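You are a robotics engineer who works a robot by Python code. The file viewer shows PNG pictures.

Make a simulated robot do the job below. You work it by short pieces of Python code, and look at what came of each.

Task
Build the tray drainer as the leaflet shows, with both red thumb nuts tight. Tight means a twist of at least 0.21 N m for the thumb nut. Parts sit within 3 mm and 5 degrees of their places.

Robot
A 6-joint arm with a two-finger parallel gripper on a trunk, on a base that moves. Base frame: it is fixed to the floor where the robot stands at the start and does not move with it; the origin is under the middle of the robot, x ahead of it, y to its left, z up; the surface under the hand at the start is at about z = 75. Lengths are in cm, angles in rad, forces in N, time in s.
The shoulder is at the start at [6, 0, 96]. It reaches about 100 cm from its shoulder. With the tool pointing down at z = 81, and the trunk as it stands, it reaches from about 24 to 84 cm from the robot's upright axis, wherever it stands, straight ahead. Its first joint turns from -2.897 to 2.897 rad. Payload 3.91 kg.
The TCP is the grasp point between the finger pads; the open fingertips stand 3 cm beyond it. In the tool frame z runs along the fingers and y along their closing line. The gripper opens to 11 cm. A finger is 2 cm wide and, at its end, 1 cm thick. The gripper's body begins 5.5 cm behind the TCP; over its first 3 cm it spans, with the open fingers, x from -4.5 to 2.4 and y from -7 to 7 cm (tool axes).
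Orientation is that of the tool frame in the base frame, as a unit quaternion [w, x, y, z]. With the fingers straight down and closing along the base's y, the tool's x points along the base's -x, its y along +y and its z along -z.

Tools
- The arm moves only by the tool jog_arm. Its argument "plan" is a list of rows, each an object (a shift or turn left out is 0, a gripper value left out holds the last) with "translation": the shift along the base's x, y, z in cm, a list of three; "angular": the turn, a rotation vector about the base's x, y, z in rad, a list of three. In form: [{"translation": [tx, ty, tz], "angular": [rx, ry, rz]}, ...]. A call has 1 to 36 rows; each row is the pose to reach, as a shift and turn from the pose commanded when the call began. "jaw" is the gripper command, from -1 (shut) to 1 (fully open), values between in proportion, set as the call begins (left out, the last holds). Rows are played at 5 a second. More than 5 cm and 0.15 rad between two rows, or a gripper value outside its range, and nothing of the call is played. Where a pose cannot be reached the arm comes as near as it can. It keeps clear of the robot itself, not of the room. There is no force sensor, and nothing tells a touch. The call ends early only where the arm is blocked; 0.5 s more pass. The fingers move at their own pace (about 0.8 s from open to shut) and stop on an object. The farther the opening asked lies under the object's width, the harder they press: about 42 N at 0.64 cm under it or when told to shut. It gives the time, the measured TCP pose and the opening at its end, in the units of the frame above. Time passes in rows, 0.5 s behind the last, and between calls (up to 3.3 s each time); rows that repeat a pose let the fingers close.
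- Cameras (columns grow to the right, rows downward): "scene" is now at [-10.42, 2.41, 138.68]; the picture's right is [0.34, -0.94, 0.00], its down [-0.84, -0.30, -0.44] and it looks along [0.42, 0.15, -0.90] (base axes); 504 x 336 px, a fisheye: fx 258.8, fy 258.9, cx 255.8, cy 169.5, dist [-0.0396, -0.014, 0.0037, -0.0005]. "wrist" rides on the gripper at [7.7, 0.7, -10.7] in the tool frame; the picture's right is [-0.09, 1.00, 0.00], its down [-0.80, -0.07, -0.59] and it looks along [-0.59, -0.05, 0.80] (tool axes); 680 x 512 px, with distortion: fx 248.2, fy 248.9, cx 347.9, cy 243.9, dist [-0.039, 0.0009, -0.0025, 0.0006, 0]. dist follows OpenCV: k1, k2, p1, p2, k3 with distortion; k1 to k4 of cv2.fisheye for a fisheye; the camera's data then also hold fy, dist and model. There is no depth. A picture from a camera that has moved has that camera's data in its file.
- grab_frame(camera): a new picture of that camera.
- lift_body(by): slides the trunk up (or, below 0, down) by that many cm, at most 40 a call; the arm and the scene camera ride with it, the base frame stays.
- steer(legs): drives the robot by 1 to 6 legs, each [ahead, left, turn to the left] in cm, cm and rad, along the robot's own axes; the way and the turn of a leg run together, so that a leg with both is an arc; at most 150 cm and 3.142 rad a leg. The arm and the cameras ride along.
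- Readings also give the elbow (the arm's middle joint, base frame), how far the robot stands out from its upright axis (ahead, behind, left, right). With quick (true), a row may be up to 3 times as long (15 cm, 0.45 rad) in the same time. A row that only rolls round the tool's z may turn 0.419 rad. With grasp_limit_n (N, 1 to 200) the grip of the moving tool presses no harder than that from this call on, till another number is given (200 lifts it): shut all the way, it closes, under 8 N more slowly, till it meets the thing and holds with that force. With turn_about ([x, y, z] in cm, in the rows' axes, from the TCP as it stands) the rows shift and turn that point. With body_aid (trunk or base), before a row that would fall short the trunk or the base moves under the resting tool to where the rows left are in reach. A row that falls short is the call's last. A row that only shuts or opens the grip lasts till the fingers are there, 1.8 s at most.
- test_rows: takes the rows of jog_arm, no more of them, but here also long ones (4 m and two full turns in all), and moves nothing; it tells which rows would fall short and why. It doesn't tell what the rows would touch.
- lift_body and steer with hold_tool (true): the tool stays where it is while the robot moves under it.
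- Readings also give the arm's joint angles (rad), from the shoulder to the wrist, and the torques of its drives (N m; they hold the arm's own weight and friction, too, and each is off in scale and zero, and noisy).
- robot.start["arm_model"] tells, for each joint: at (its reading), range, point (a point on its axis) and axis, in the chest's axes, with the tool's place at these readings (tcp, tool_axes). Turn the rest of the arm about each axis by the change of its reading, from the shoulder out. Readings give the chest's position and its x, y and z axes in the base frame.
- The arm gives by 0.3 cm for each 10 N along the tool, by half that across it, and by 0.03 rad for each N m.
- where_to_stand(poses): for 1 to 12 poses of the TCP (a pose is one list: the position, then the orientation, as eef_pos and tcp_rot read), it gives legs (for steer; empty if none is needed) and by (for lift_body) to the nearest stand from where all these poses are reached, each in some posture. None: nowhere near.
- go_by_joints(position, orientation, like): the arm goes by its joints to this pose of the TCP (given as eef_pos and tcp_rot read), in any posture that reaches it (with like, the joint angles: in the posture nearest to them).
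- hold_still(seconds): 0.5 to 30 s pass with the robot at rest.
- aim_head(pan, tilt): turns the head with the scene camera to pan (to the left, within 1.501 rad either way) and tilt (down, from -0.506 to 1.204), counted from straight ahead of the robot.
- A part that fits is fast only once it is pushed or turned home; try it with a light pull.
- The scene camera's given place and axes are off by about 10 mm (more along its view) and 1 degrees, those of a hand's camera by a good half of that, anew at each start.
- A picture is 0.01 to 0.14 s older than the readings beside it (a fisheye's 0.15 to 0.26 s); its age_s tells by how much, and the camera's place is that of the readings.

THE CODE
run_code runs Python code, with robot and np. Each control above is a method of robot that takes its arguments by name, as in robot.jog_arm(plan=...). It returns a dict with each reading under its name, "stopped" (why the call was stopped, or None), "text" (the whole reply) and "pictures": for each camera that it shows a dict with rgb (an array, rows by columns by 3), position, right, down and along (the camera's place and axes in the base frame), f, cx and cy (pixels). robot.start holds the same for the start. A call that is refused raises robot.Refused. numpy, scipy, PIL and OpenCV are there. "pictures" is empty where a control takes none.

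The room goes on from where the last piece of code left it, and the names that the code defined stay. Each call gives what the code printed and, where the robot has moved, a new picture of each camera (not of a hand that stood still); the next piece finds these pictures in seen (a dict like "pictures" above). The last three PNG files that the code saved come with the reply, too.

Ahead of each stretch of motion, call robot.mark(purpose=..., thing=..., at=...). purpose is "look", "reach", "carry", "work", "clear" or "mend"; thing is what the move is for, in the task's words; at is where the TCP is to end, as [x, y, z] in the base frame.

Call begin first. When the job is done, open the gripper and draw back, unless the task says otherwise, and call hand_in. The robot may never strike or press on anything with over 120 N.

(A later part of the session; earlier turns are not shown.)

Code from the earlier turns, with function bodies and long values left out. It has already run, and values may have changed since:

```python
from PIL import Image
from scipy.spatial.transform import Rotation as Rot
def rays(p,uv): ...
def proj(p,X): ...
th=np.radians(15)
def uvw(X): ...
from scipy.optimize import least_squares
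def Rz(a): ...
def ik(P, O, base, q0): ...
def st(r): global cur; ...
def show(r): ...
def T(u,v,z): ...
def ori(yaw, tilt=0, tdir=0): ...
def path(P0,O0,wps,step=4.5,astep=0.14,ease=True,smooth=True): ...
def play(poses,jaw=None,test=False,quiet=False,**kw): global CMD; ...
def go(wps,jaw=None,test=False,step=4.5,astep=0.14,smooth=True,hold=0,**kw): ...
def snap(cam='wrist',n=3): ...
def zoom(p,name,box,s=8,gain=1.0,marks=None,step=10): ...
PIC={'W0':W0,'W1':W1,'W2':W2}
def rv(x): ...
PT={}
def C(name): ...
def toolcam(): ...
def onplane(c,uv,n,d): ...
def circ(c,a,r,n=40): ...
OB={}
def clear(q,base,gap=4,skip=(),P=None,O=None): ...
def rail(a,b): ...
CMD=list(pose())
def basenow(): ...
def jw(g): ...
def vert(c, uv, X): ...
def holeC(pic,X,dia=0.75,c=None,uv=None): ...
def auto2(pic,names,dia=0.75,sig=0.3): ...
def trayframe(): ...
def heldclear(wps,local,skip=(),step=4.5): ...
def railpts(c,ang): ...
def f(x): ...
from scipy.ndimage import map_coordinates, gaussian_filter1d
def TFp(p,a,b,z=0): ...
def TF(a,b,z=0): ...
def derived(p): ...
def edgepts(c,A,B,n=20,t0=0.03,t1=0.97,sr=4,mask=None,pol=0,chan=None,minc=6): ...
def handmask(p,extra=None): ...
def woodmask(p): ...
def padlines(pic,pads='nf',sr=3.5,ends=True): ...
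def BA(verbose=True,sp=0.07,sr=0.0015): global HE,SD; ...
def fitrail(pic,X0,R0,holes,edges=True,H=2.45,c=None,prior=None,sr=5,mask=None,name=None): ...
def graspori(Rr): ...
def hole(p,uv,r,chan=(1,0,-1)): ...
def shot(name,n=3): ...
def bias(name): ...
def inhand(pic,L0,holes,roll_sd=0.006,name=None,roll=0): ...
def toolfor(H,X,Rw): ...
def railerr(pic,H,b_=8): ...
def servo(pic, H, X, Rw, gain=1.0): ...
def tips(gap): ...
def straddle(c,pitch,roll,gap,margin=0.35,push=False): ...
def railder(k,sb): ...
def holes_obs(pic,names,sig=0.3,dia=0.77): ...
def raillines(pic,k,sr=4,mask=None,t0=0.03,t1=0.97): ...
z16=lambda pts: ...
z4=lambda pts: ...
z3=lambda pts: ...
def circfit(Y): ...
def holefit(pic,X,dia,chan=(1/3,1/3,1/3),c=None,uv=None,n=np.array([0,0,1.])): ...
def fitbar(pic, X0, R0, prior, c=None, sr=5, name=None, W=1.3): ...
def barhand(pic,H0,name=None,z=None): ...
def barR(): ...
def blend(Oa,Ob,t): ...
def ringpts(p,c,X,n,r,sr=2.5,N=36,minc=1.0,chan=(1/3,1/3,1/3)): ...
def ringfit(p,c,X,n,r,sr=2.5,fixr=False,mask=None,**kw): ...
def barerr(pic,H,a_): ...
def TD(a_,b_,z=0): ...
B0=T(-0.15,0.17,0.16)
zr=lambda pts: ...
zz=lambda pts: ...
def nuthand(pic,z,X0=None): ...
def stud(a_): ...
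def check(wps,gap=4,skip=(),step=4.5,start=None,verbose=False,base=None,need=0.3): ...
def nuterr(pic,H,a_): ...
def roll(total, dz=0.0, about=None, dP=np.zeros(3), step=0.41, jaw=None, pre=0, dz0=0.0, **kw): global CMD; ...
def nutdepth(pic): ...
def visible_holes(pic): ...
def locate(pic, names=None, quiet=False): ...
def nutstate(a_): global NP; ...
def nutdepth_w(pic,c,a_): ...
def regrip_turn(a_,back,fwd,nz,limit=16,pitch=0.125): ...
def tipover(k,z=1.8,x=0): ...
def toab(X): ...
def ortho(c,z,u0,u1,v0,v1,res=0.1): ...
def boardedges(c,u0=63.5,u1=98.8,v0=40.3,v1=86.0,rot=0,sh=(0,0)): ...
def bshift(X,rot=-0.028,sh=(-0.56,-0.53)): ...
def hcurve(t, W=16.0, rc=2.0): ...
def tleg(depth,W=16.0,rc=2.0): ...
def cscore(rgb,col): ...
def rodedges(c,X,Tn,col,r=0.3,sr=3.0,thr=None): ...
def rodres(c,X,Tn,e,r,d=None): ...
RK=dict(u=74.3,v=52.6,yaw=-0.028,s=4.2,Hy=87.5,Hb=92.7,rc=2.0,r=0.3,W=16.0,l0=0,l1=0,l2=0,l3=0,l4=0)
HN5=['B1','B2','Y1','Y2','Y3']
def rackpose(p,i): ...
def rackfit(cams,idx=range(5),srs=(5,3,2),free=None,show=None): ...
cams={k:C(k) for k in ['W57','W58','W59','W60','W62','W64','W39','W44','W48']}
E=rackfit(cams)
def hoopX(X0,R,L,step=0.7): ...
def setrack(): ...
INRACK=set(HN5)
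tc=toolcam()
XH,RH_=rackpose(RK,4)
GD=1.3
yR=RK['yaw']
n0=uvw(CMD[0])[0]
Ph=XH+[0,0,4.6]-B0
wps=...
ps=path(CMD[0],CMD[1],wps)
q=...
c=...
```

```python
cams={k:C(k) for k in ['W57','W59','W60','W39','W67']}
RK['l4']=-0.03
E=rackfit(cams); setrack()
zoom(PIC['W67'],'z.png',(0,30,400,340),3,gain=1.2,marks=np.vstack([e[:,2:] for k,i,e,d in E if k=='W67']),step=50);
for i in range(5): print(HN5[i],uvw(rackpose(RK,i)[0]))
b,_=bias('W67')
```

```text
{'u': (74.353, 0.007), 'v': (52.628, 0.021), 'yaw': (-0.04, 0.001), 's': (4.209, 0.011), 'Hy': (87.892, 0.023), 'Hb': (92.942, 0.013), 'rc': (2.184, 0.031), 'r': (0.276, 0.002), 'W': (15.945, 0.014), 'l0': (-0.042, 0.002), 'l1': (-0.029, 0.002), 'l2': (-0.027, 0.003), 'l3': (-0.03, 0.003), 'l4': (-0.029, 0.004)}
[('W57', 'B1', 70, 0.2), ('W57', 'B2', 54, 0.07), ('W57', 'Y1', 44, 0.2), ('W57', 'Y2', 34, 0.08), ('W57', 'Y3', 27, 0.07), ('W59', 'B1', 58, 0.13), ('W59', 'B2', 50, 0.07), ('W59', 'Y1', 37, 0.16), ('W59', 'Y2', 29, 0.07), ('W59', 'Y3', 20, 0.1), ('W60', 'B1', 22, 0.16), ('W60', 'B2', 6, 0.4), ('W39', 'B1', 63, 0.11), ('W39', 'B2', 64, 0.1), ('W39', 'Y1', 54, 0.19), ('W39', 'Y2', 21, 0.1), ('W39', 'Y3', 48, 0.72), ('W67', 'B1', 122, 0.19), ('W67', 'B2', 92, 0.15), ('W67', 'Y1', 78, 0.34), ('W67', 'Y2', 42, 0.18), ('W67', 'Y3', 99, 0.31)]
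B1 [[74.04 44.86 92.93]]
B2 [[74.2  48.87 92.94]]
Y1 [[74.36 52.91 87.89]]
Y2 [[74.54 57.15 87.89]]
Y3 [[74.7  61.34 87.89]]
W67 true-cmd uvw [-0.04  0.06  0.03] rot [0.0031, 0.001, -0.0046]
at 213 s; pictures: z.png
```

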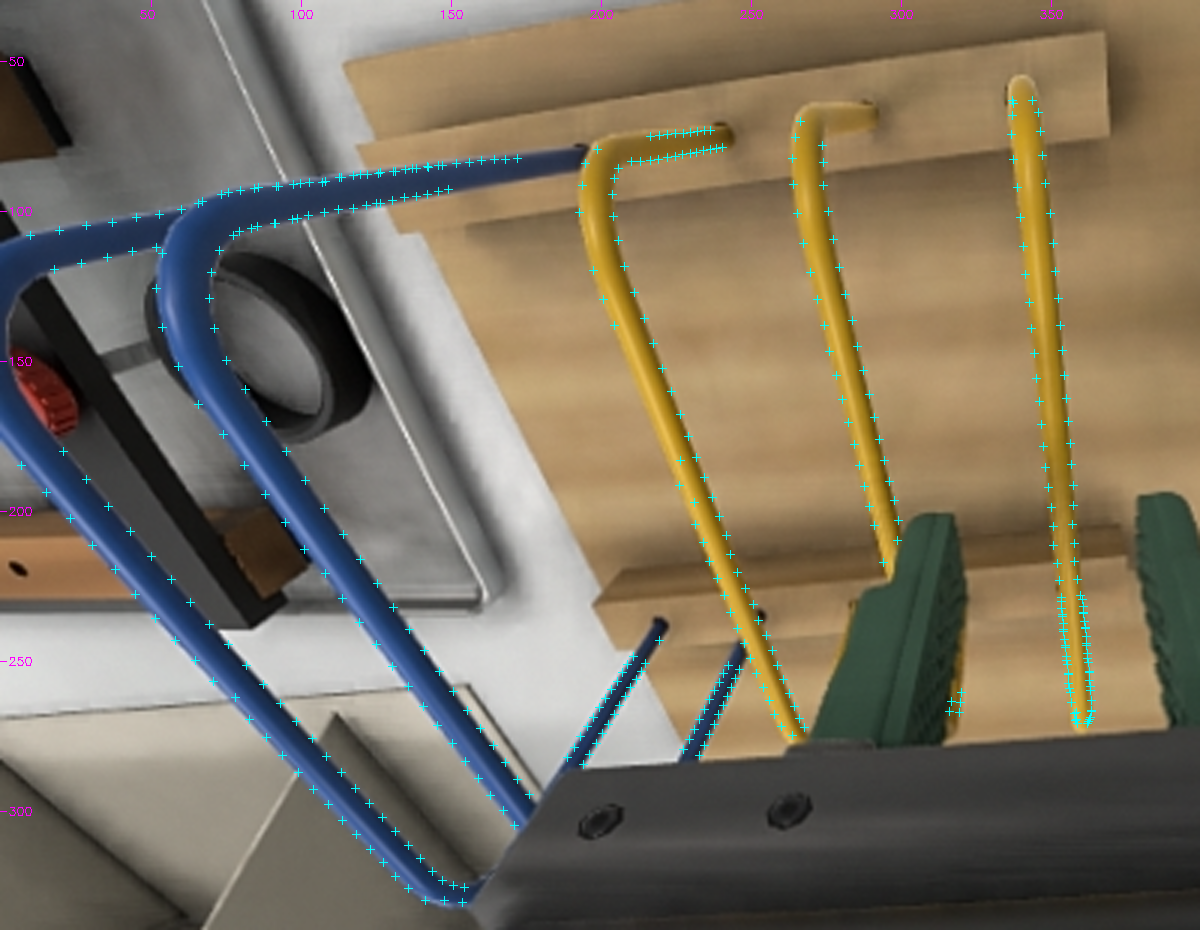

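```python
XO=1.8
def grippose(i):
    X0,R=rackpose(dict(RK,**{'l%d'%i:0.0}),i); return X0-XO*R[:,0]+[0,0,GD],ori(RK['yaw'])
Pg,Og=grippose(4); bb=0.5*(b+B0); print(uvw(Pg))
check([(Pg-bb,Og,2.0)],gap=2.4,skip=('Y3',),need=1.0)
go([(Pg-bb,Og,2.0)],jaw=jw(2.4))
shot('W68'); NP=69; c=C('W68'); b,_=bias('W68'); print('err uvw',uvw(c['P']-Pg))
cams['W68']=c; E=rackfit(cams,srs=(3,2)); Pg,Og=grippose(4); print('err uvw',uvw(c['P']-Pg))
```

```text
[[72.89 61.11 89.19]]
2 rows; ik err 0.00 min elbow 1.10 q end [-0.36  0.98  0.    1.13 -0.    1.03  0.65] worst (0.8, 'Y2', 'fing') at [73.91 60.95 90.69]
Traceback (most recent call last):
  File "code111", line 5, in <module>
    check([(Pg-bb,Og,2.0)],gap=2.4,skip=('Y3',),need=1.0)
    ~~~~~^^^^^^^^^^^^^^^^^^^^^^^^^^^^^^^^^^^^^^^^^^^^^^^^
  File "code69", line 8, in check
    assert em<0.05 and min(worst)[0]>=need,'path not clear'
           ^^^^^^^^^^^^^^^^^^^^^^^^^^^^^^^
AssertionError: path not clear
at 213 s; pictures: none, as the robot has not moved
```

```python
go([(Pg-bb,Og,2.0)],jaw=jw(2.2))
shot('W68'); NP=69; c=C('W68'); b,_=bias('W68'); print('err uvw',uvw(c['P']-Pg))
cams['W68']=c; E=rackfit(cams,srs=(3,2)); Pg,Og=grippose(4); print('err uvw',uvw(c['P']-Pg))
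```

```text
t 214.4 stopped None TCP uvw [72.94 61.09 89.04] rot(err from down, table axes) [-0.037, 0.002, 0.0] gap 2.19
   q [-0.365, 0.965, 0.0, 1.147, 0.003, 1.028, 0.646] tau [-0.49, -23.82, 0.12, -6.24, -0.48, 0.16, -0.12] base [13.29 30.06] 0.509 chest z 104.01
   meas-cmd uvw [-0.05  0.1  -0.06]
W68 true-cmd uvw [-0.11  0.08  0.05] rot [0.0005, 0.0024, 0.0035]
err uvw [[-0.01 -0.03 -0.05]]
{'u': (74.356, 0.007), 'v': (52.625, 0.019), 'yaw': (-0.041, 0.001), 's': (4.204, 0.01), 'Hy': (87.886, 0.022), 'Hb': (92.933, 0.011), 'rc': (2.196, 0.027), 'r': (0.274, 0.002), 'W': (15.95, 0.013), 'l0': (-0.041, 0.002), 'l1': (-0.029, 0.002), 'l2': (-0.027, 0.002), 'l3': (-0.032, 0.003), 'l4': (-0.031, 0.003)}
[('W57', 'B1', 71, 0.22), ('W57', 'B2', 54, 0.07), ('W57', 'Y1', 44, 0.16), ('W57', 'Y2', 34, 0.07), ('W57', 'Y3', 27, 0.08), ('W59', 'B1', 58, 0.14), ('W59', 'B2', 50, 0.08), ('W59', 'Y1', 37, 0.13), ('W59', 'Y2', 29, 0.07), ('W59', 'Y3', 20, 0.13), ('W60', 'B1', 22, 0.19), ('W60', 'B2', 6, 0.4), ('W39', 'B1', 64, 0.09), ('W39', 'B2', 64, 0.08), ('W39', 'Y1', 55, 0.22), ('W39', 'Y2', 19, 0.17), ('W39', 'Y3', 48, 0.72), ('W67', 'B1', 122, 0.19), ('W67', 'B2', 95, 0.14), ('W67', 'Y1', 80, 0.4), ('W67', 'Y2', 42, 0.21), ('W67', 'Y3', 98, 0.44), ('W68', 'B1', 73, 0.29), ('W68', 'B2', 71, 0.3), ('W68', 'Y1', 73, 0.3), ('W68', 'Y2', 38, 0.33), ('W68', 'Y3', 56, 0.57)]
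err uvw [[-0.02 -0.02 -0.04]]
at 214 s; pictures: scene, wrist
```

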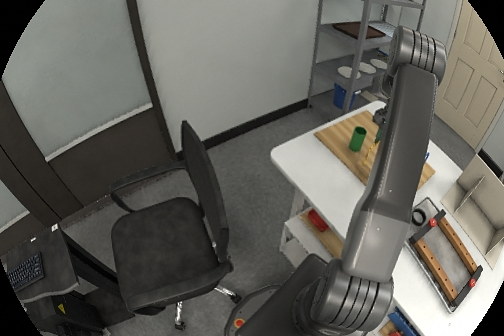

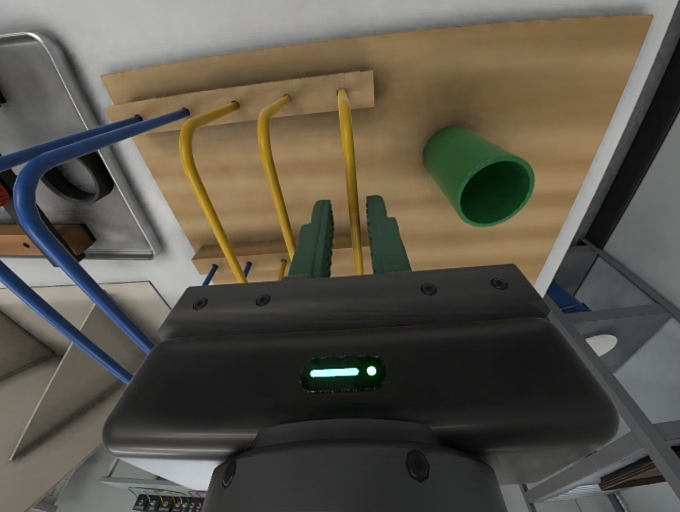

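```python
play([tuple(CMD)]*3,jaw=-1)
shot('W69'); NP=70; c=C('W69'); b,_=bias('W69')
Image.fromarray(np.hstack([zoom(PIC[k_],None,(310,70,390,290),5,gain=1.2) for k_ in ('W68','W69')])).save('z.png')
```

```text
t 215.8 stopped None TCP uvw [72.96 61.1  89.05] rot(err from down, table axes) [-0.037, 0.002, -0.002] gap 0.48
   q [-0.363, 0.967, 0.0, 1.145, 0.002, 1.03, 0.646] tau [-0.66, -24.1, -0.43, -6.34, -0.56, 0.14, -0.02] base [13.29 30.06] 0.509 chest z 104.01
   meas-cmd uvw [-0.03  0.1  -0.05]
W69 true-cmd uvw [-0.08  0.09  0.06] rot [-0.0009, 0.0029, 0.0032]
at 216 s; pictures: scene, wrist, z.png
```

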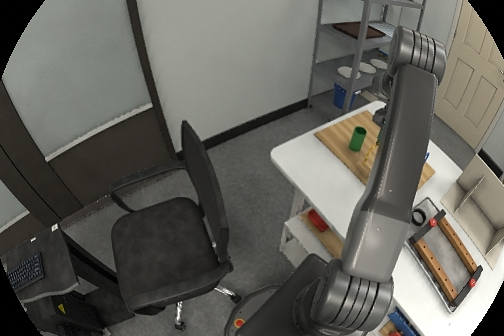

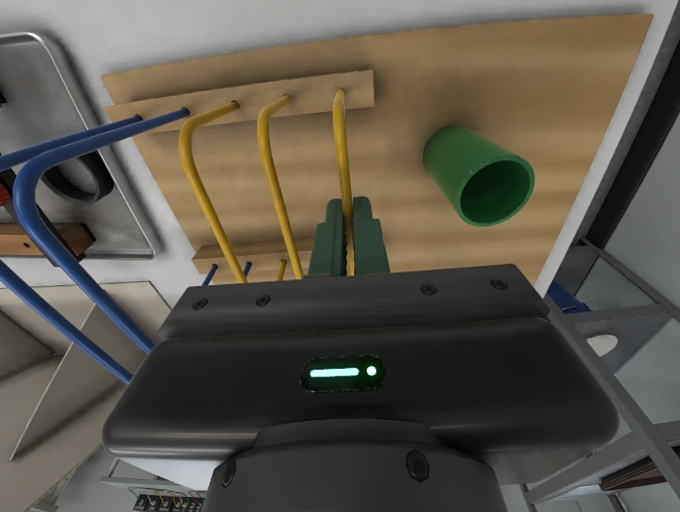

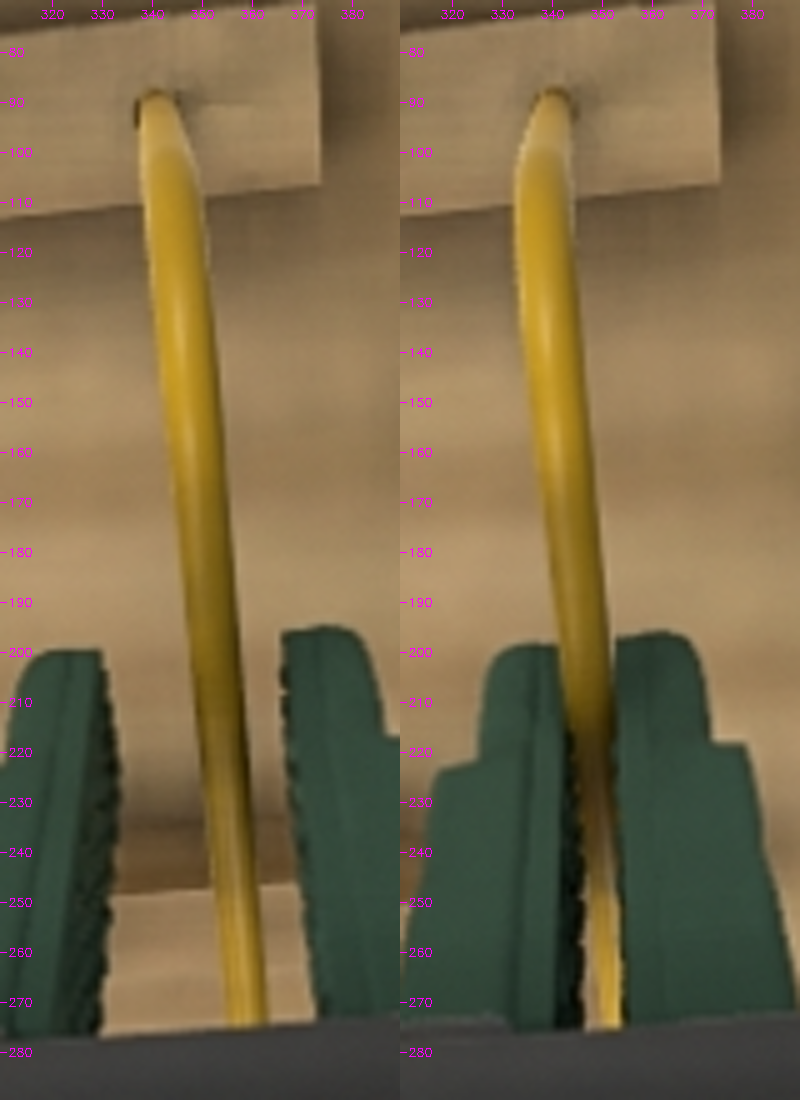

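```python
RL=np.diag([-1.,1,-1])
def slot(k):
    A,B=PT['r2h%d'%k],PT['r1h%d'%k]; e=B-A; e[2]=0; e/=np.linalg.norm(e); Z=np.array([0,0,1.])
    return (A+B)/2,np.stack([e,np.cross(Z,e),Z],1),np.linalg.norm(B-A)
for k in range(1,6): print(k,toab(slot(k)[0]).round(3),slot(k)[2].round(3),np.arctan2(*uvw(slot(k)[1][:,0])[0][[1,0]]).round(4))
HH=(np.array([-1.8,0,1.26]),RL); HL=12.0
def hoverpose(k,h,H,L):
    X,R,_=slot(k); return toolfor(H,X+[0,0,h+L],R)
Ph,Oh=hoverpose(2,1.2,HH,HL); Ph=Ph-B0; n0=uvw(CMD[0])[0]; h0=uvw(Ph)[0]; print(h0)
INRACK.discard('Y3'); OB.pop('Y3',None)
O0=CMD[1]
wps=[(CMD[0]+[0,0,4.2],O0,1.6),(T(n0[0]-0.1,n0[1],100),O0,4),(T(n0[0]-0.8,57.5,107),blend(O0,Oh,0.1)),(T(70.5,47,109),blend(O0,Oh,0.3)),(T(68.3,32,106.5),blend(O0,Oh,0.6)),(T(h0[0]+0.5,h0[1]+4.5,98.5),blend(O0,Oh,0.95)),(Ph,Oh,3)]
check(wps,gap=0.6,need=1.0); heldclear(wps,hoopX(HH[0],HH[1],HL),skip=('rack',))
```

```text
1 [[-10.01   0.01  78.5 ]] 15.894 -0.1365
2 [[-5.01  0.01 78.5 ]] 15.894 -0.1365
3 [[-0.01  0.01 78.5 ]] 15.894 -0.1365
4 [[ 4.99  0.   78.5 ]] 15.894 -0.1365
5 [[ 9.99  0.   78.5 ]] 15.893 -0.1365
[64.66  7.86 92.8 ]
21 rows; ik err 0.00 min elbow 1.04 q end [ 0.6   0.74  0.    1.48 -0.    0.92 -0.21] worst (1.7, 'Y2', 'fing') at [72.99 61.   89.38]
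held: [(3.5, 'Y2'), (3.5, 'Y2'), (3.5, 'Y2'), (3.5, 'Y2'), (3.5, 'Y2'), (4.2, 'Y2'), (6.2, 'Y2'), (4.4, 'B2'), (3.1, 'B2'), (3.1, 'B1'), (5.8, 'B1'), (9.5, 'B1'), (13.3, 'B1'), (12.3, 'nutB'), (11.4, 'bar2'), (10.5, 'rail2'), (8.6, 'rail2'), (6.8, 'rail2'), (4.8, 'rail2'), (2.6, 'rail2'), (1.8, 'rail2')]
at 216 s; pictures: none, as the robot has not moved
```

```python
robot.mark(purpose='carry',thing='first yellow hoop',at=[float(x) for x in Ph-[0,0,3.6]])
go(wps)
shot('W70'); NP=71; c=locate('W70'); b,_=bias('W70')
Xw=c['P']+c['O']@HH[0]; mk=proj(c,hoopX(Xw,c['O']@HH[1],HL))
Image.fromarray(np.hstack([zoom(PIC['W70'],None,(310,60,390,280),5,gain=1.2),zoom(PIC['W70'],None,(310,60,390,280),5,gain=1.2,marks=mk)])).save('z.png')
zoom(PIC['W70'],'z2.png',(320,70,365,115),20,gain=1.3);
```

```text
t 221.1 stopped None TCP uvw [64.72  7.98 92.85] rot(err from down, table axes) [-0.138, 0.004, 0.001] gap 0.48
   q [0.595, 0.737, 0.0, 1.487, 0.002, 0.922, -0.211] tau [-0.24, -19.98, -0.12, -5.9, -0.46, 0.05, -0.08] base [13.29 30.06] 0.509 chest z 104.14
   meas-cmd uvw [0.07 0.12 0.05]
W70 located by 7 holes, rms 0.18 dp [-0.03  0.05 -0.01]
W70 true-cmd uvw [0.1  0.19 0.08] rot [0.0025, 0.0053, -0.001]
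at 221 s; pictures: scene, wrist, z.png, z2.png
```

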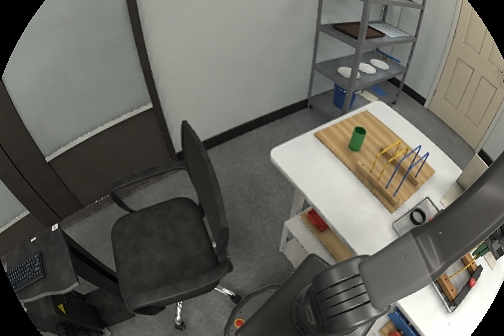

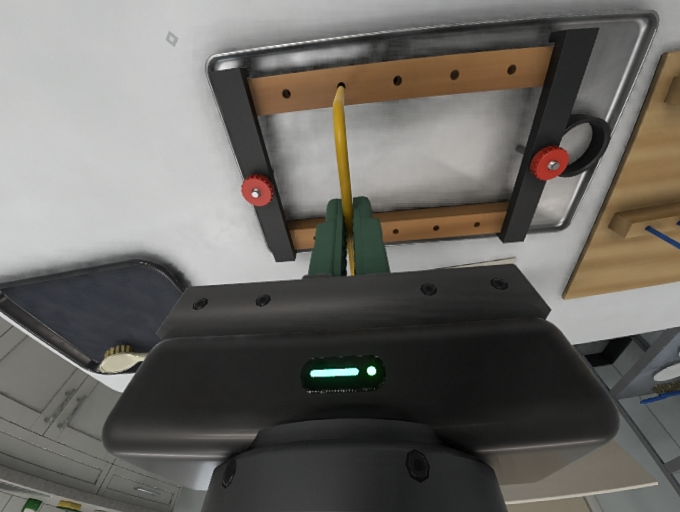

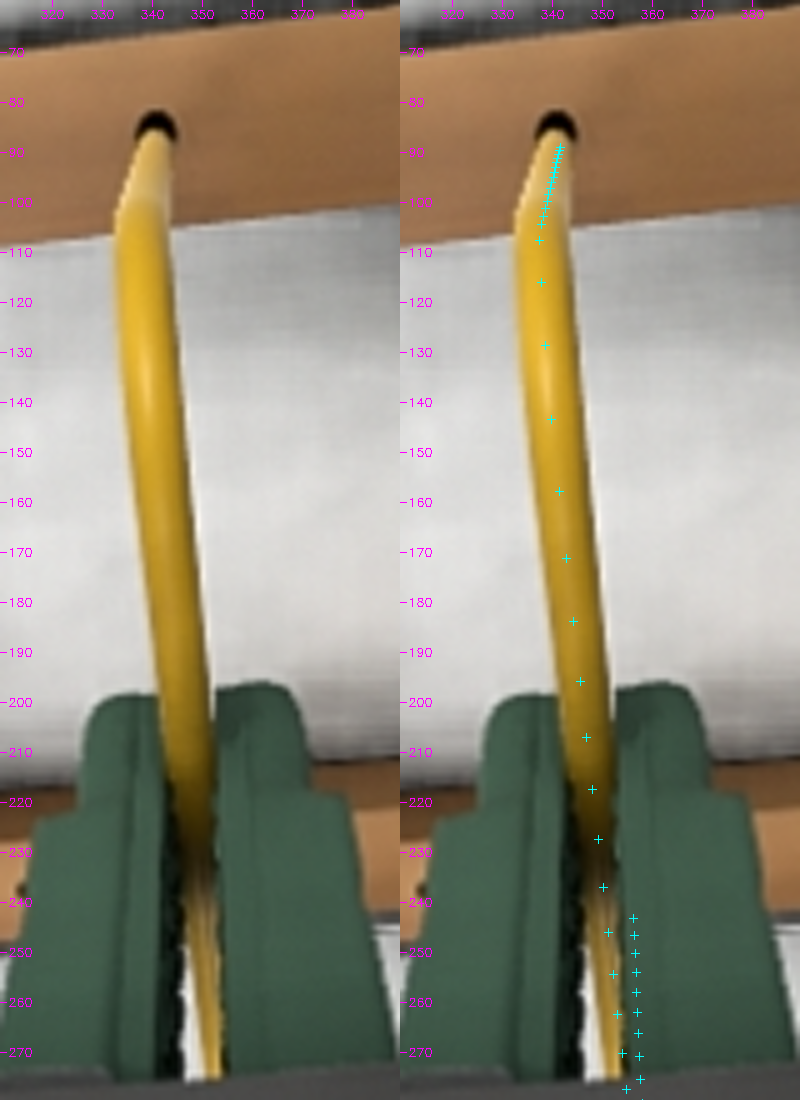

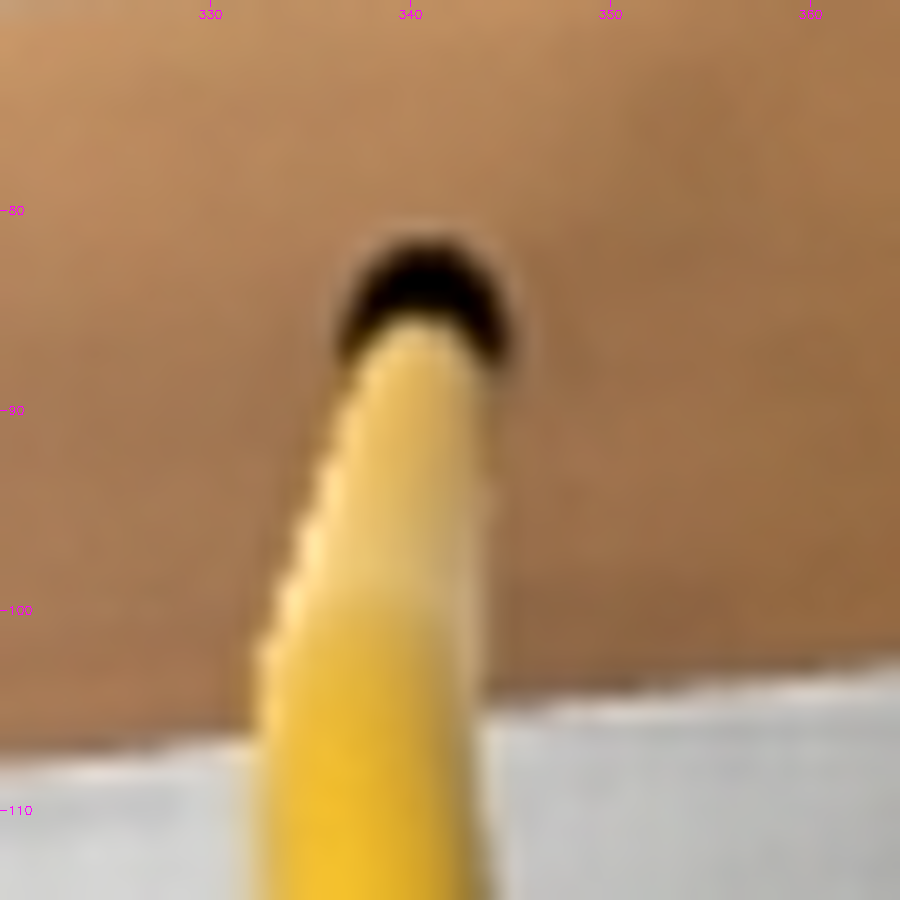

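```python
def edge_at(img,u,nn,sr=2.0,minc=10):
    s=np.arange(-sr-2,sr+2.01,0.25); dd=np.array([nn[1],-nn[0]])
    pr=np.mean([np.stack([map_coordinates(img[...,ch],[u[1]+k*dd[1]+s*nn[1],u[0]+k*dd[0]+s*nn[0]],order=3,mode='nearest',prefilter=False) for ch in range(3)],-1) for k in (-0.7,0,0.7)],0)
    g=np.linalg.norm(np.gradient(pr,axis=0),axis=1)*4; g[np.abs(s)>sr]=0; i=g.argmax()
    if g[i]<minc or abs(s[i])>=sr-0.1: return None
    den=g[i-1]-2*g[i]+g[i+1]; return u+nn*(s[i]+(0.125*(g[i-1]-g[i+1])/den if den<0 else 0))
RC=2.2
def hoophand(pic,H0,L,foot=True,zlim=None,draw=None):
    tc=toolcam(); tc['rgb']=PIC[pic]['rgb']; img=tc['rgb'].astype(np.float32); x0=H0[0]; R0=H0[1]
    tb=np.arange(-(1.6-x0[0]),-tleg(RC,rc=RC)-0.01,-0.25); tl=-tleg(np.arange(RC+1,(zlim or L)-0.1,0.5),rc=RC); tf=np.arange(0.6,3.3,0.3)+(x0[0]+1.8)
    ts=np.r_[tb,tl,tf]; far=np.r_[np.zeros(len(tb)+len(tl)),np.ones(len(tf))]; Lc,Tc=hcurve(ts,rc=RC); an=np.linspace(-1.2,1.2,11)
    def model(x):
        R=rv(x[3:6])@R0; X0=x0+x[:3]; F=X0+R@np.array([-8,0,-L]); return X0,R,X0+Lc@R.T,Tc@R.T,F
    x=np.r_[np.zeros(6),0.29]
    for it,sr in enumerate((2.5,1.6,1.3)):
        X0,R,X,Tn,F=model(x); e=[]; fp=[]
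        for i,(p,t) in enumerate(zip(X,Tn)):
            n=np.cross(p-tc['position'],t); n/=np.linalg.norm(n); U=proj(tc,[p,p+n*x[6],p-n*x[6],p+t*0.01]); dd=U[3]-U[0]; dd/=np.linalg.norm(dd)
            for sg,u in ((1,U[1]),(-1,U[2])):
                if far[i] and u[0]>U[0,0]: continue
                nn=np.array([-dd[1],dd[0]]); nn*=np.sign(nn@(u-U[0])); q=edge_at(img,u,nn,sr)
                if q is not None: e.append((i,sg,*q))
        e=np.array(e); de=rays(tc,e[:,2:]); uf=proj(tc,F)[0]
        if foot:
            for a_ in an:
                u=proj(tc,F+R@np.array([-np.cos(a_),np.sin(a_),0])*x[6])[0]; q=edge_at(img,u,(u-uf)/np.linalg.norm(u-uf),sr)
                if q is not None: fp.append(q)
        fp=np.array(fp).reshape(-1,2); df=rays(tc,fp) if len(fp) else np.zeros((0,3))
        def f(x):
            X0,R,X,Tn,F=model(x); v=F-tc['position']
            return np.r_[rodres(tc,X,Tn,e,x[6],de)/0.3,(np.linalg.norm(np.cross(df,v),axis=1)-x[6])*248/np.linalg.norm(v)/0.25,x[:3]/[0.15,0.05,0.05],x[3:6]/[0.03,0.006,0.01],(x[6]-0.29)/0.02]
        s=least_squares(f,x,loss='soft_l1'); x=s.x
    X0,R,X,Tn,F=model(x); F2=X0+R@np.array([8,0,-L])
    print(pic,'hoop in tool',X0.round(3).tolist(),'rot',Rot.from_matrix(R@RL.T).as_rotvec().round(4).tolist(),'r %.3f'%x[6],'feet',F.round(3).tolist(),F2.round(3).tolist(),'n',len(e),len(fp),'med res %.2f'%(0.3*np.median(np.abs(s.fun[:-7]))))
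    if draw:
        mk=np.vstack([e[:,2:],fp]); u0=int(uf[1]); Image.fromarray(np.hstack([zoom(tc,None,(320,u0-15,365,u0+45),16,gain=1.3,marks=mk),zoom(tc,None,(315,u0-15+0,385,u0-15+240),4,gain=1.3,marks=mk)])).save(draw)
    return X0,R
def feeterr(pic,H,L,k):
    c=C(pic); X,R,w=slot(k); out=[]
    for sx,nm in ((-8,'r2h%d'%k),(8,'r1h%d'%k)):
        F=c['P']+c['O']@(H[0]+H[1]@np.array([sx,0,-L])); out.append((F-PT[nm])@R)
    out=np.array(out); print('  near foot (b,a,z)',out[0].round(3).tolist(),'far foot',out[1].round(3).tolist(),'hoop rot err',(Rot.from_matrix(c['O']@H[1]@R.T).as_rotvec()@R).round(4).tolist()); return out
def loc2(pic,k,skip=()):
    nm=[n_ for n_ in visible_holes(pic) if int(n_[-1])!=k and int(n_[-1]) not in skip and 1<=int(n_[-1])<=5]; return locate(pic,nm)
c=loc2('W70',2); b,_=bias('W70')
H69=hoophand('W69',HH,HL,foot=False,zlim=9)
H1=hoophand('W70',HH,HL,draw='z.png'); fe=feeterr('W70',H1,HL,2)
H1b=hoophand('W70',HH,11.0); fe=feeterr('W70',H1b,11.0,2)
```

```text
W70 located by 6 holes, rms 0.06 dp [-0.05  0.05 -0.01]
W70 true-cmd uvw [0.09 0.2  0.07] rot [0.0023, 0.0049, -0.0014]
W69 hoop in tool [-1.767, 0.015, 1.262] rot [0.0131, -0.0044, 0.0039] r 0.293 feet [6.181, -0.112, 13.297] [-9.819, -0.174, 13.226] n 72 0 med res 0.12
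W70 hoop in tool [-1.768, 0.022, 1.258] rot [0.0119, -0.0053, 0.0021] r 0.289 feet [6.169, -0.104, 13.299] [-9.83, -0.138, 13.214] n 91 11 med res 0.09
  near foot (b,a,z) [0.143, -0.016, 1.109] far foot [0.249, -0.071, 1.099] hoop rot err [-0.0103, -0.0, -0.0035]
W70 hoop in tool [-1.761, 0.021, 1.256] rot [0.0101, -0.001, 0.0023] r 0.288 feet [6.229, -0.071, 12.263] [-9.771, -0.108, 12.247] n 87 11 med res 0.09
  near foot (b,a,z) [0.089, 0.016, 2.145] far foot [0.195, -0.042, 2.066] hoop rot err [-0.0085, 0.0042, -0.0036]
at 221 s; pictures: z.png
```

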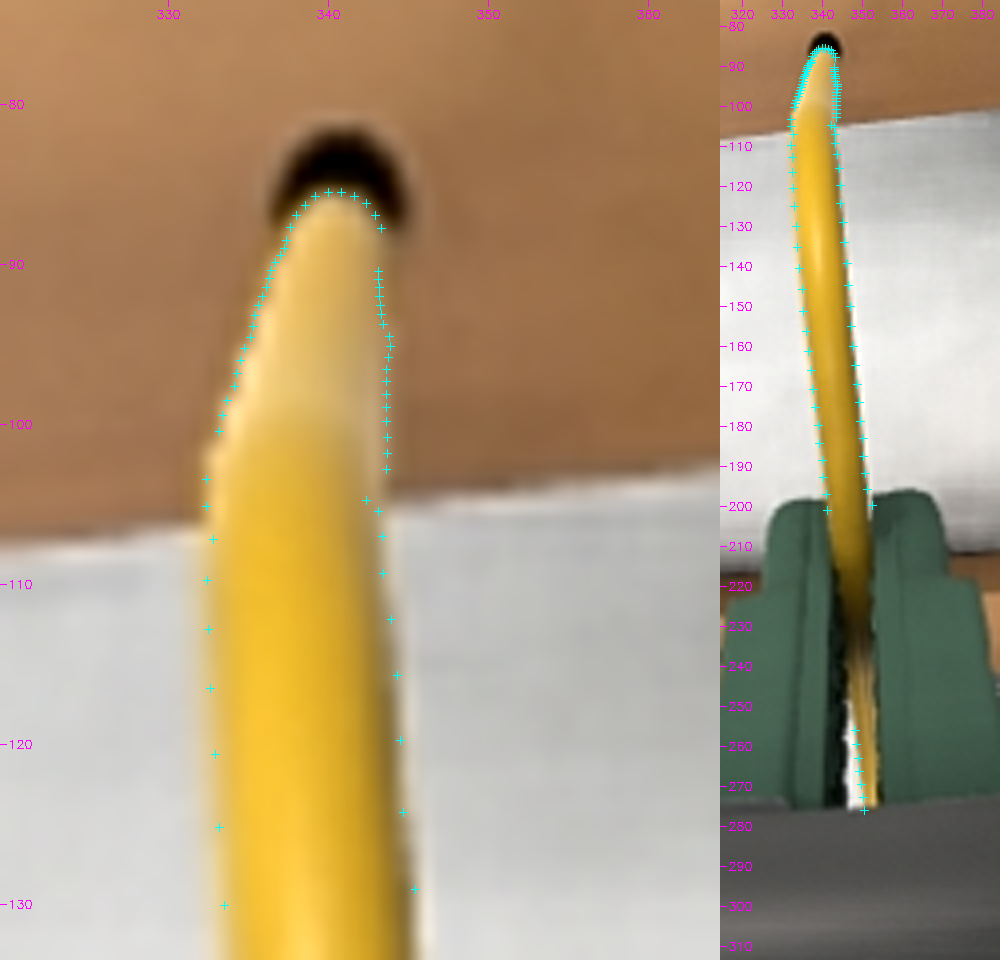

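```python
def hoopmove(pic,H,L,k,h,g=0.6,grot=0.8,step=0.6,bz=None):
    # bring the middle of the feet to h over the holes; lateral error corrected by share g
    c=C(pic); X,R,_=slot(k); Fm=H[0]+H[1]@np.array([0,0,-L]); F=c['P']+c['O']@Fm
    dr=grot*Rot.from_matrix(R@(c['O']@H[1]).T).as_rotvec(); d=X+[0,0,h]-F; d[:2]*=g
    P0,O0=PIC[pic]['cmd']; O=rv(dr)@O0; P=P0+O0@Fm+d-O@Fm
    return go([(P,O,step)])
def hoopstate(H,L,k,skip=(),foot=True,zlim=None,draw='z.png'):
    global NP
    nm='W%d'%NP; NP+=1; shot(nm); loc2(nm,k,skip); bias(nm); Hn=hoophand(nm,H,L,foot=foot,zlim=zlim,draw=draw); fe=feeterr(nm,Hn,L,k); return nm,Hn,fe
hoopmove('W70',H1,HL,2,0.4,g=0.6)
nm,H2,fe=hoopstate(H1,HL,2)
```

```text
t 221.7 stopped None TCP uvw [64.49  7.99 92.28] rot(err from down, table axes) [-0.13, 0.002, 0.013] gap 0.48
   q [0.6, 0.745, 0.0, 1.496, 0.014, 0.906, -0.232] tau [-0.81, -19.88, -0.27, -5.46, -0.61, -0.04, -0.04] base [13.29 30.06] 0.509 chest z 104.14
   meas-cmd uvw [-0.04  0.2   0.18]
W71 located by 6 holes, rms 0.06 dp [ 0.05  0.03 -0.08]
W71 true-cmd uvw [-0.03  0.22  0.09] rot [0.0043, 0.0034, 0.0046]
W71 hoop in tool [-1.758, 0.023, 1.256] rot [0.0129, -0.0096, 0.0021] r 0.292 feet [6.126, -0.116, 13.332] [-9.873, -0.148, 13.177] n 91 11 med res 0.10
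  near foot (b,a,z) [-0.033, -0.023, 0.384] far foot [0.073, 0.061, 0.464] hoop rot err [-0.0008, -0.0057, 0.0052]
at 222 s; pictures: scene, wrist, z.png
```

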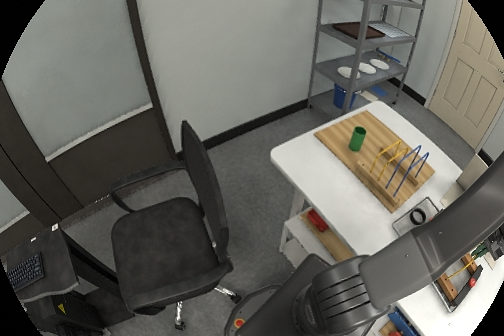

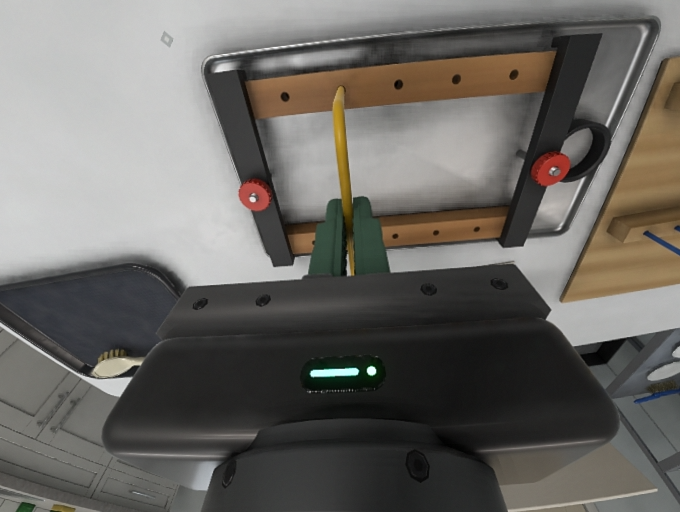

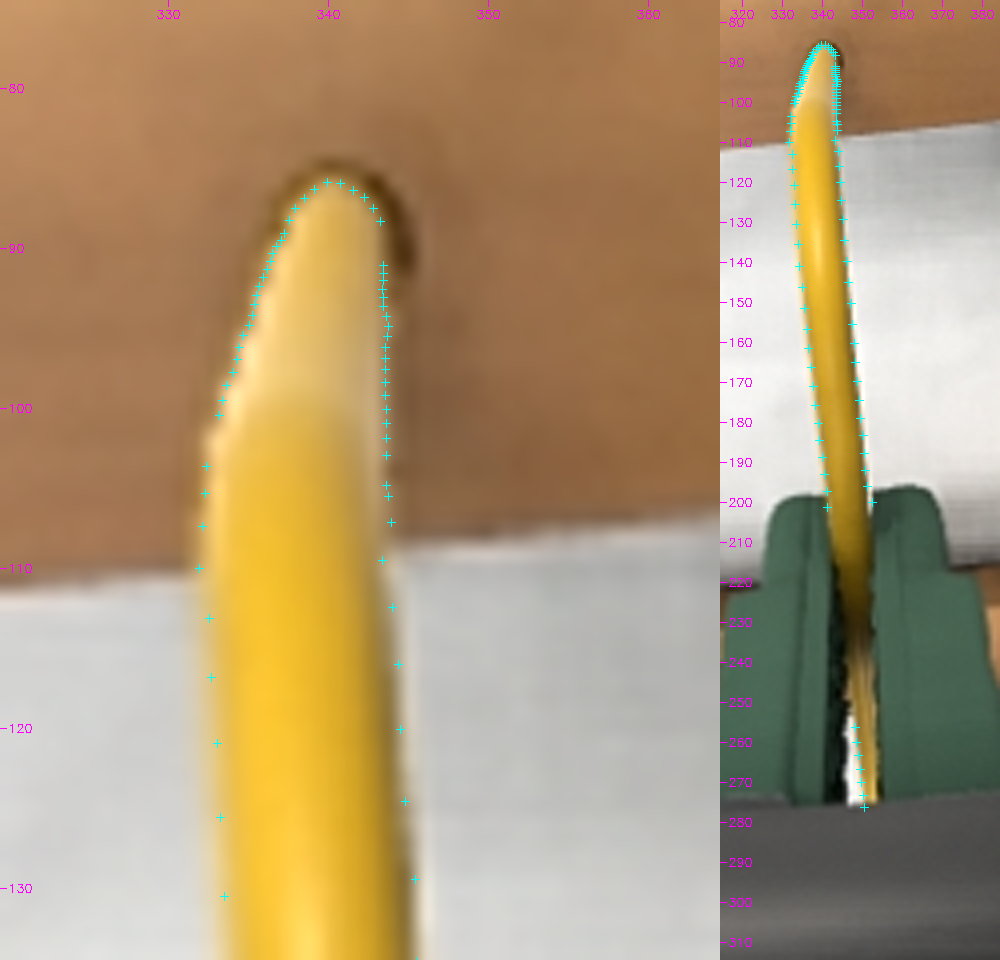

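```python
hoopmove(nm,H1,HL,2,-0.6,g=0.5,grot=0.4,step=0.4)
nm,H2,fe=hoopstate(H1,HL,2,foot=False,zlim=11)
```

```text
t 223.0 stopped None TCP uvw [64.38  8.07 91.16] rot(err from down, table axes) [-0.14, -0.002, 0.012] gap 0.48
   q [0.6, 0.761, 0.0, 1.504, 0.014, 0.878, -0.225] tau [-1.29, -19.88, -0.17, -4.84, -0.51, 0.24, -0.09] base [13.3  30.06] 0.509 chest z 104.14
   meas-cmd uvw [-0.16  0.29  0.08]
W72 located by 6 holes, rms 0.10 dp [ 0.06 -0.02 -0.03]
W72 true-cmd uvw [-0.11  0.23  0.08] rot [0.0028, -0.0009, -0.0013]
W72 hoop in tool [-1.767, 0.023, 1.256] rot [0.0126, -0.0061, 0.0022] r 0.292 feet [6.16, -0.111, 13.304] [-9.839, -0.146, 13.206] n 86 0 med res 0.10
  near foot (b,a,z) [-0.083, 0.006, -0.639] far foot [0.023, -0.039, -0.552] hoop rot err [-0.0015, -0.0061, -0.0028]
at 223 s; pictures: scene, wrist, z.png
```

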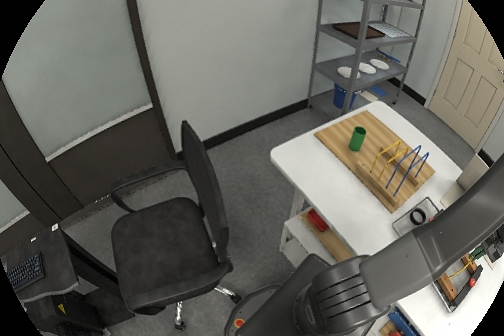

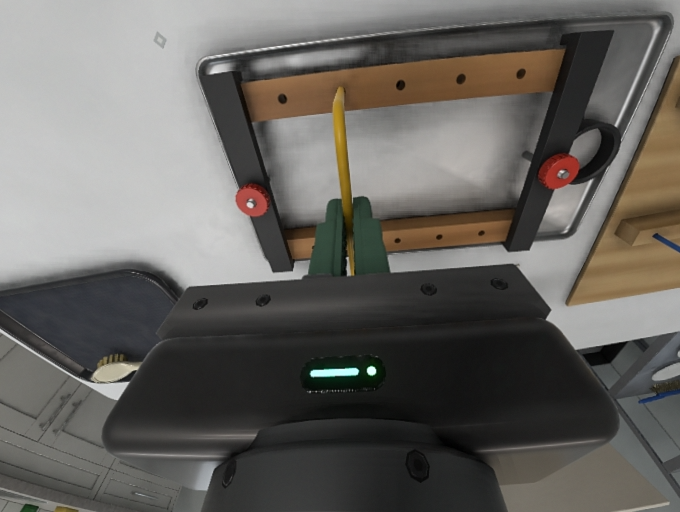

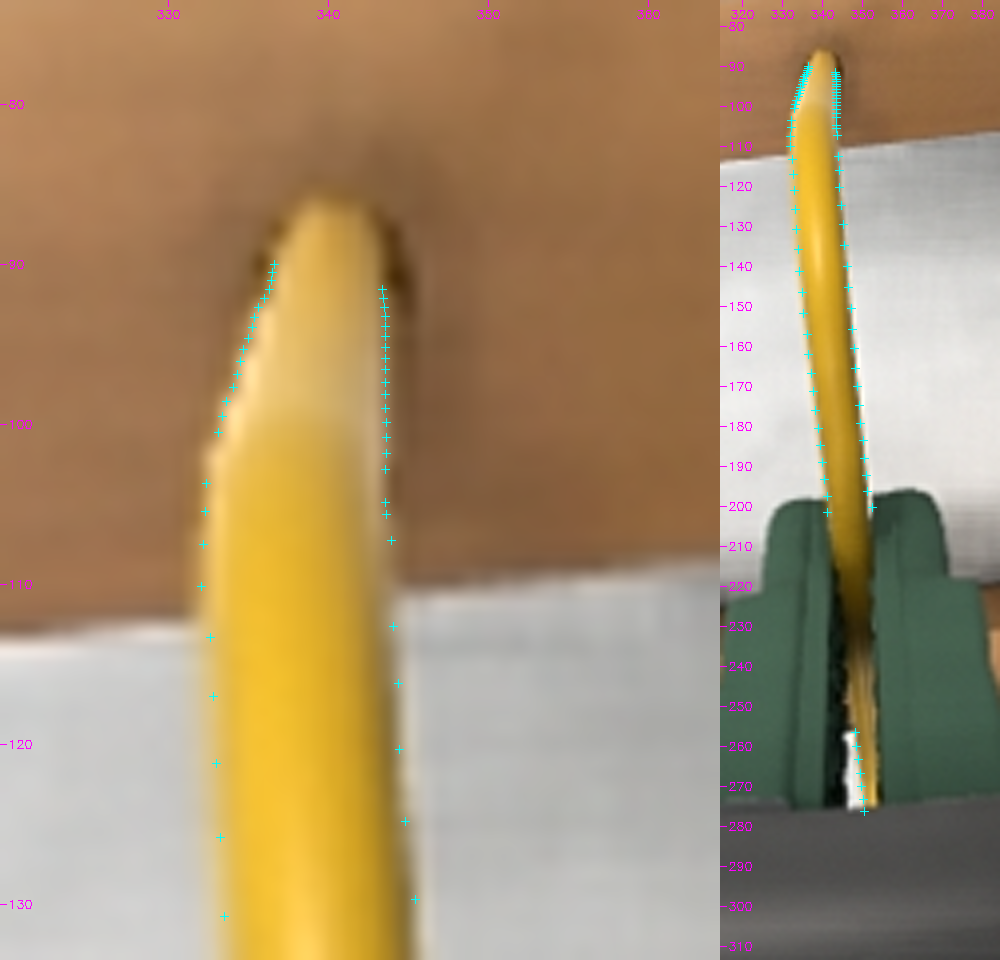

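```python
robot.mark(purpose='work',thing='first yellow hoop',at=[float(x) for x in CMD[0]-[0,0,1.9]])
hoopmove(nm,H1,HL,2,-2.7,g=0.5,grot=0.3,step=0.6)
nm,H2,fe=hoopstate(H1,HL,2,foot=False,zlim=9.2)
```

```text
t 224.1 stopped None TCP uvw [64.51  7.99 89.39] rot(err from down, table axes) [-0.14, -0.0, 0.012] gap 0.48
   q [0.6, 0.794, 0.0, 1.51, 0.014, 0.84, -0.225] tau [-0.31, -16.81, -0.03, -2.77, -0.36, 0.49, -0.05] base [13.3  30.06] 0.509 chest z 104.15
   meas-cmd uvw [-0.08  0.21  0.41]
W73 located by 7 holes, rms 0.08 dp [-0.04 -0.   -0.08]
W73 true-cmd uvw [-0.12  0.22  0.4 ] rot [0.0027, -0.0003, -0.0028]
W73 hoop in tool [-1.771, 0.018, 1.256] rot [0.0128, -0.0035, 0.003] r 0.292 feet [6.188, -0.112, 13.283] [-9.812, -0.16, 13.228] n 76 0 med res 0.08
  near foot (b,a,z) [-0.106, 0.002, -2.391] far foot [-0.0, -0.068, -2.382] hoop rot err [-0.0016, -0.0012, -0.0043]
at 224 s; pictures: scene, wrist, z.png
```

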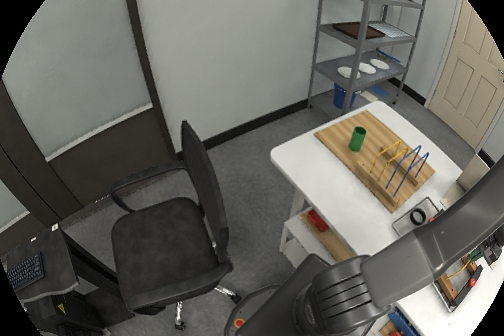

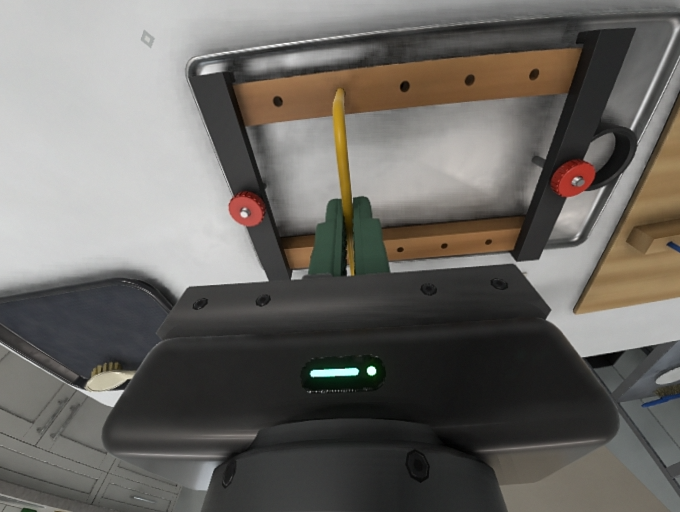

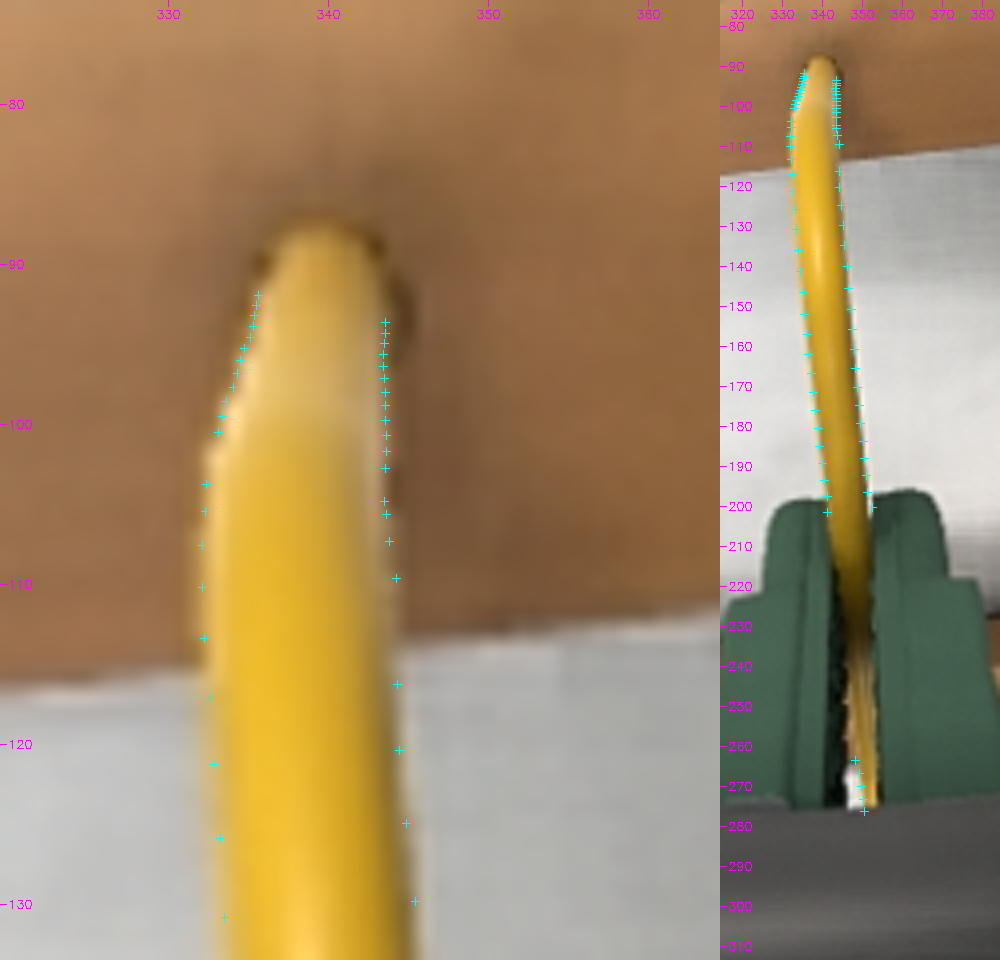

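```python
go([(CMD[0]+T(0.04,0,-0.5),CMD[1],0.3)])
nm,H2,fe=hoopstate(H1,HL,2,foot=False,zlim=9.2)
S10=snap('scene',5); zoom(S10,'z2.png',(390,190,504,320),8);
```

```text
t 224.8 stopped None TCP uvw [64.52  7.98 89.38] rot(err from down, table axes) [-0.14, -0.0, 0.012] gap 0.48
   q [0.6, 0.798, 0.0, 1.506, 0.012, 0.841, -0.225] tau [-0.1, -11.02, 0.02, -1.97, 0.16, -0.32, -0.07] base [13.29 30.06] 0.509 chest z 104.11
   meas-cmd uvw [-0.1   0.21  0.9 ]
W74 located by 7 holes, rms 0.08 dp [-0.05 -0.   -0.09]
W74 true-cmd uvw [-0.15  0.22  0.88] rot [0.0024, 0.0001, -0.0026]
W74 hoop in tool [-1.757, 0.02, 1.256] rot [0.0116, -0.0054, 0.0027] r 0.292 feet [6.179, -0.098, 13.299] [-9.821, -0.141, 13.212] n 76 0 med res 0.08
  near foot (b,a,z) [-0.087, 0.009, -2.425] far foot [0.019, -0.052, -2.391] hoop rot err [-0.0008, -0.0028, -0.0038]
at 225 s; pictures: scene, wrist, z.png, z2.png
```

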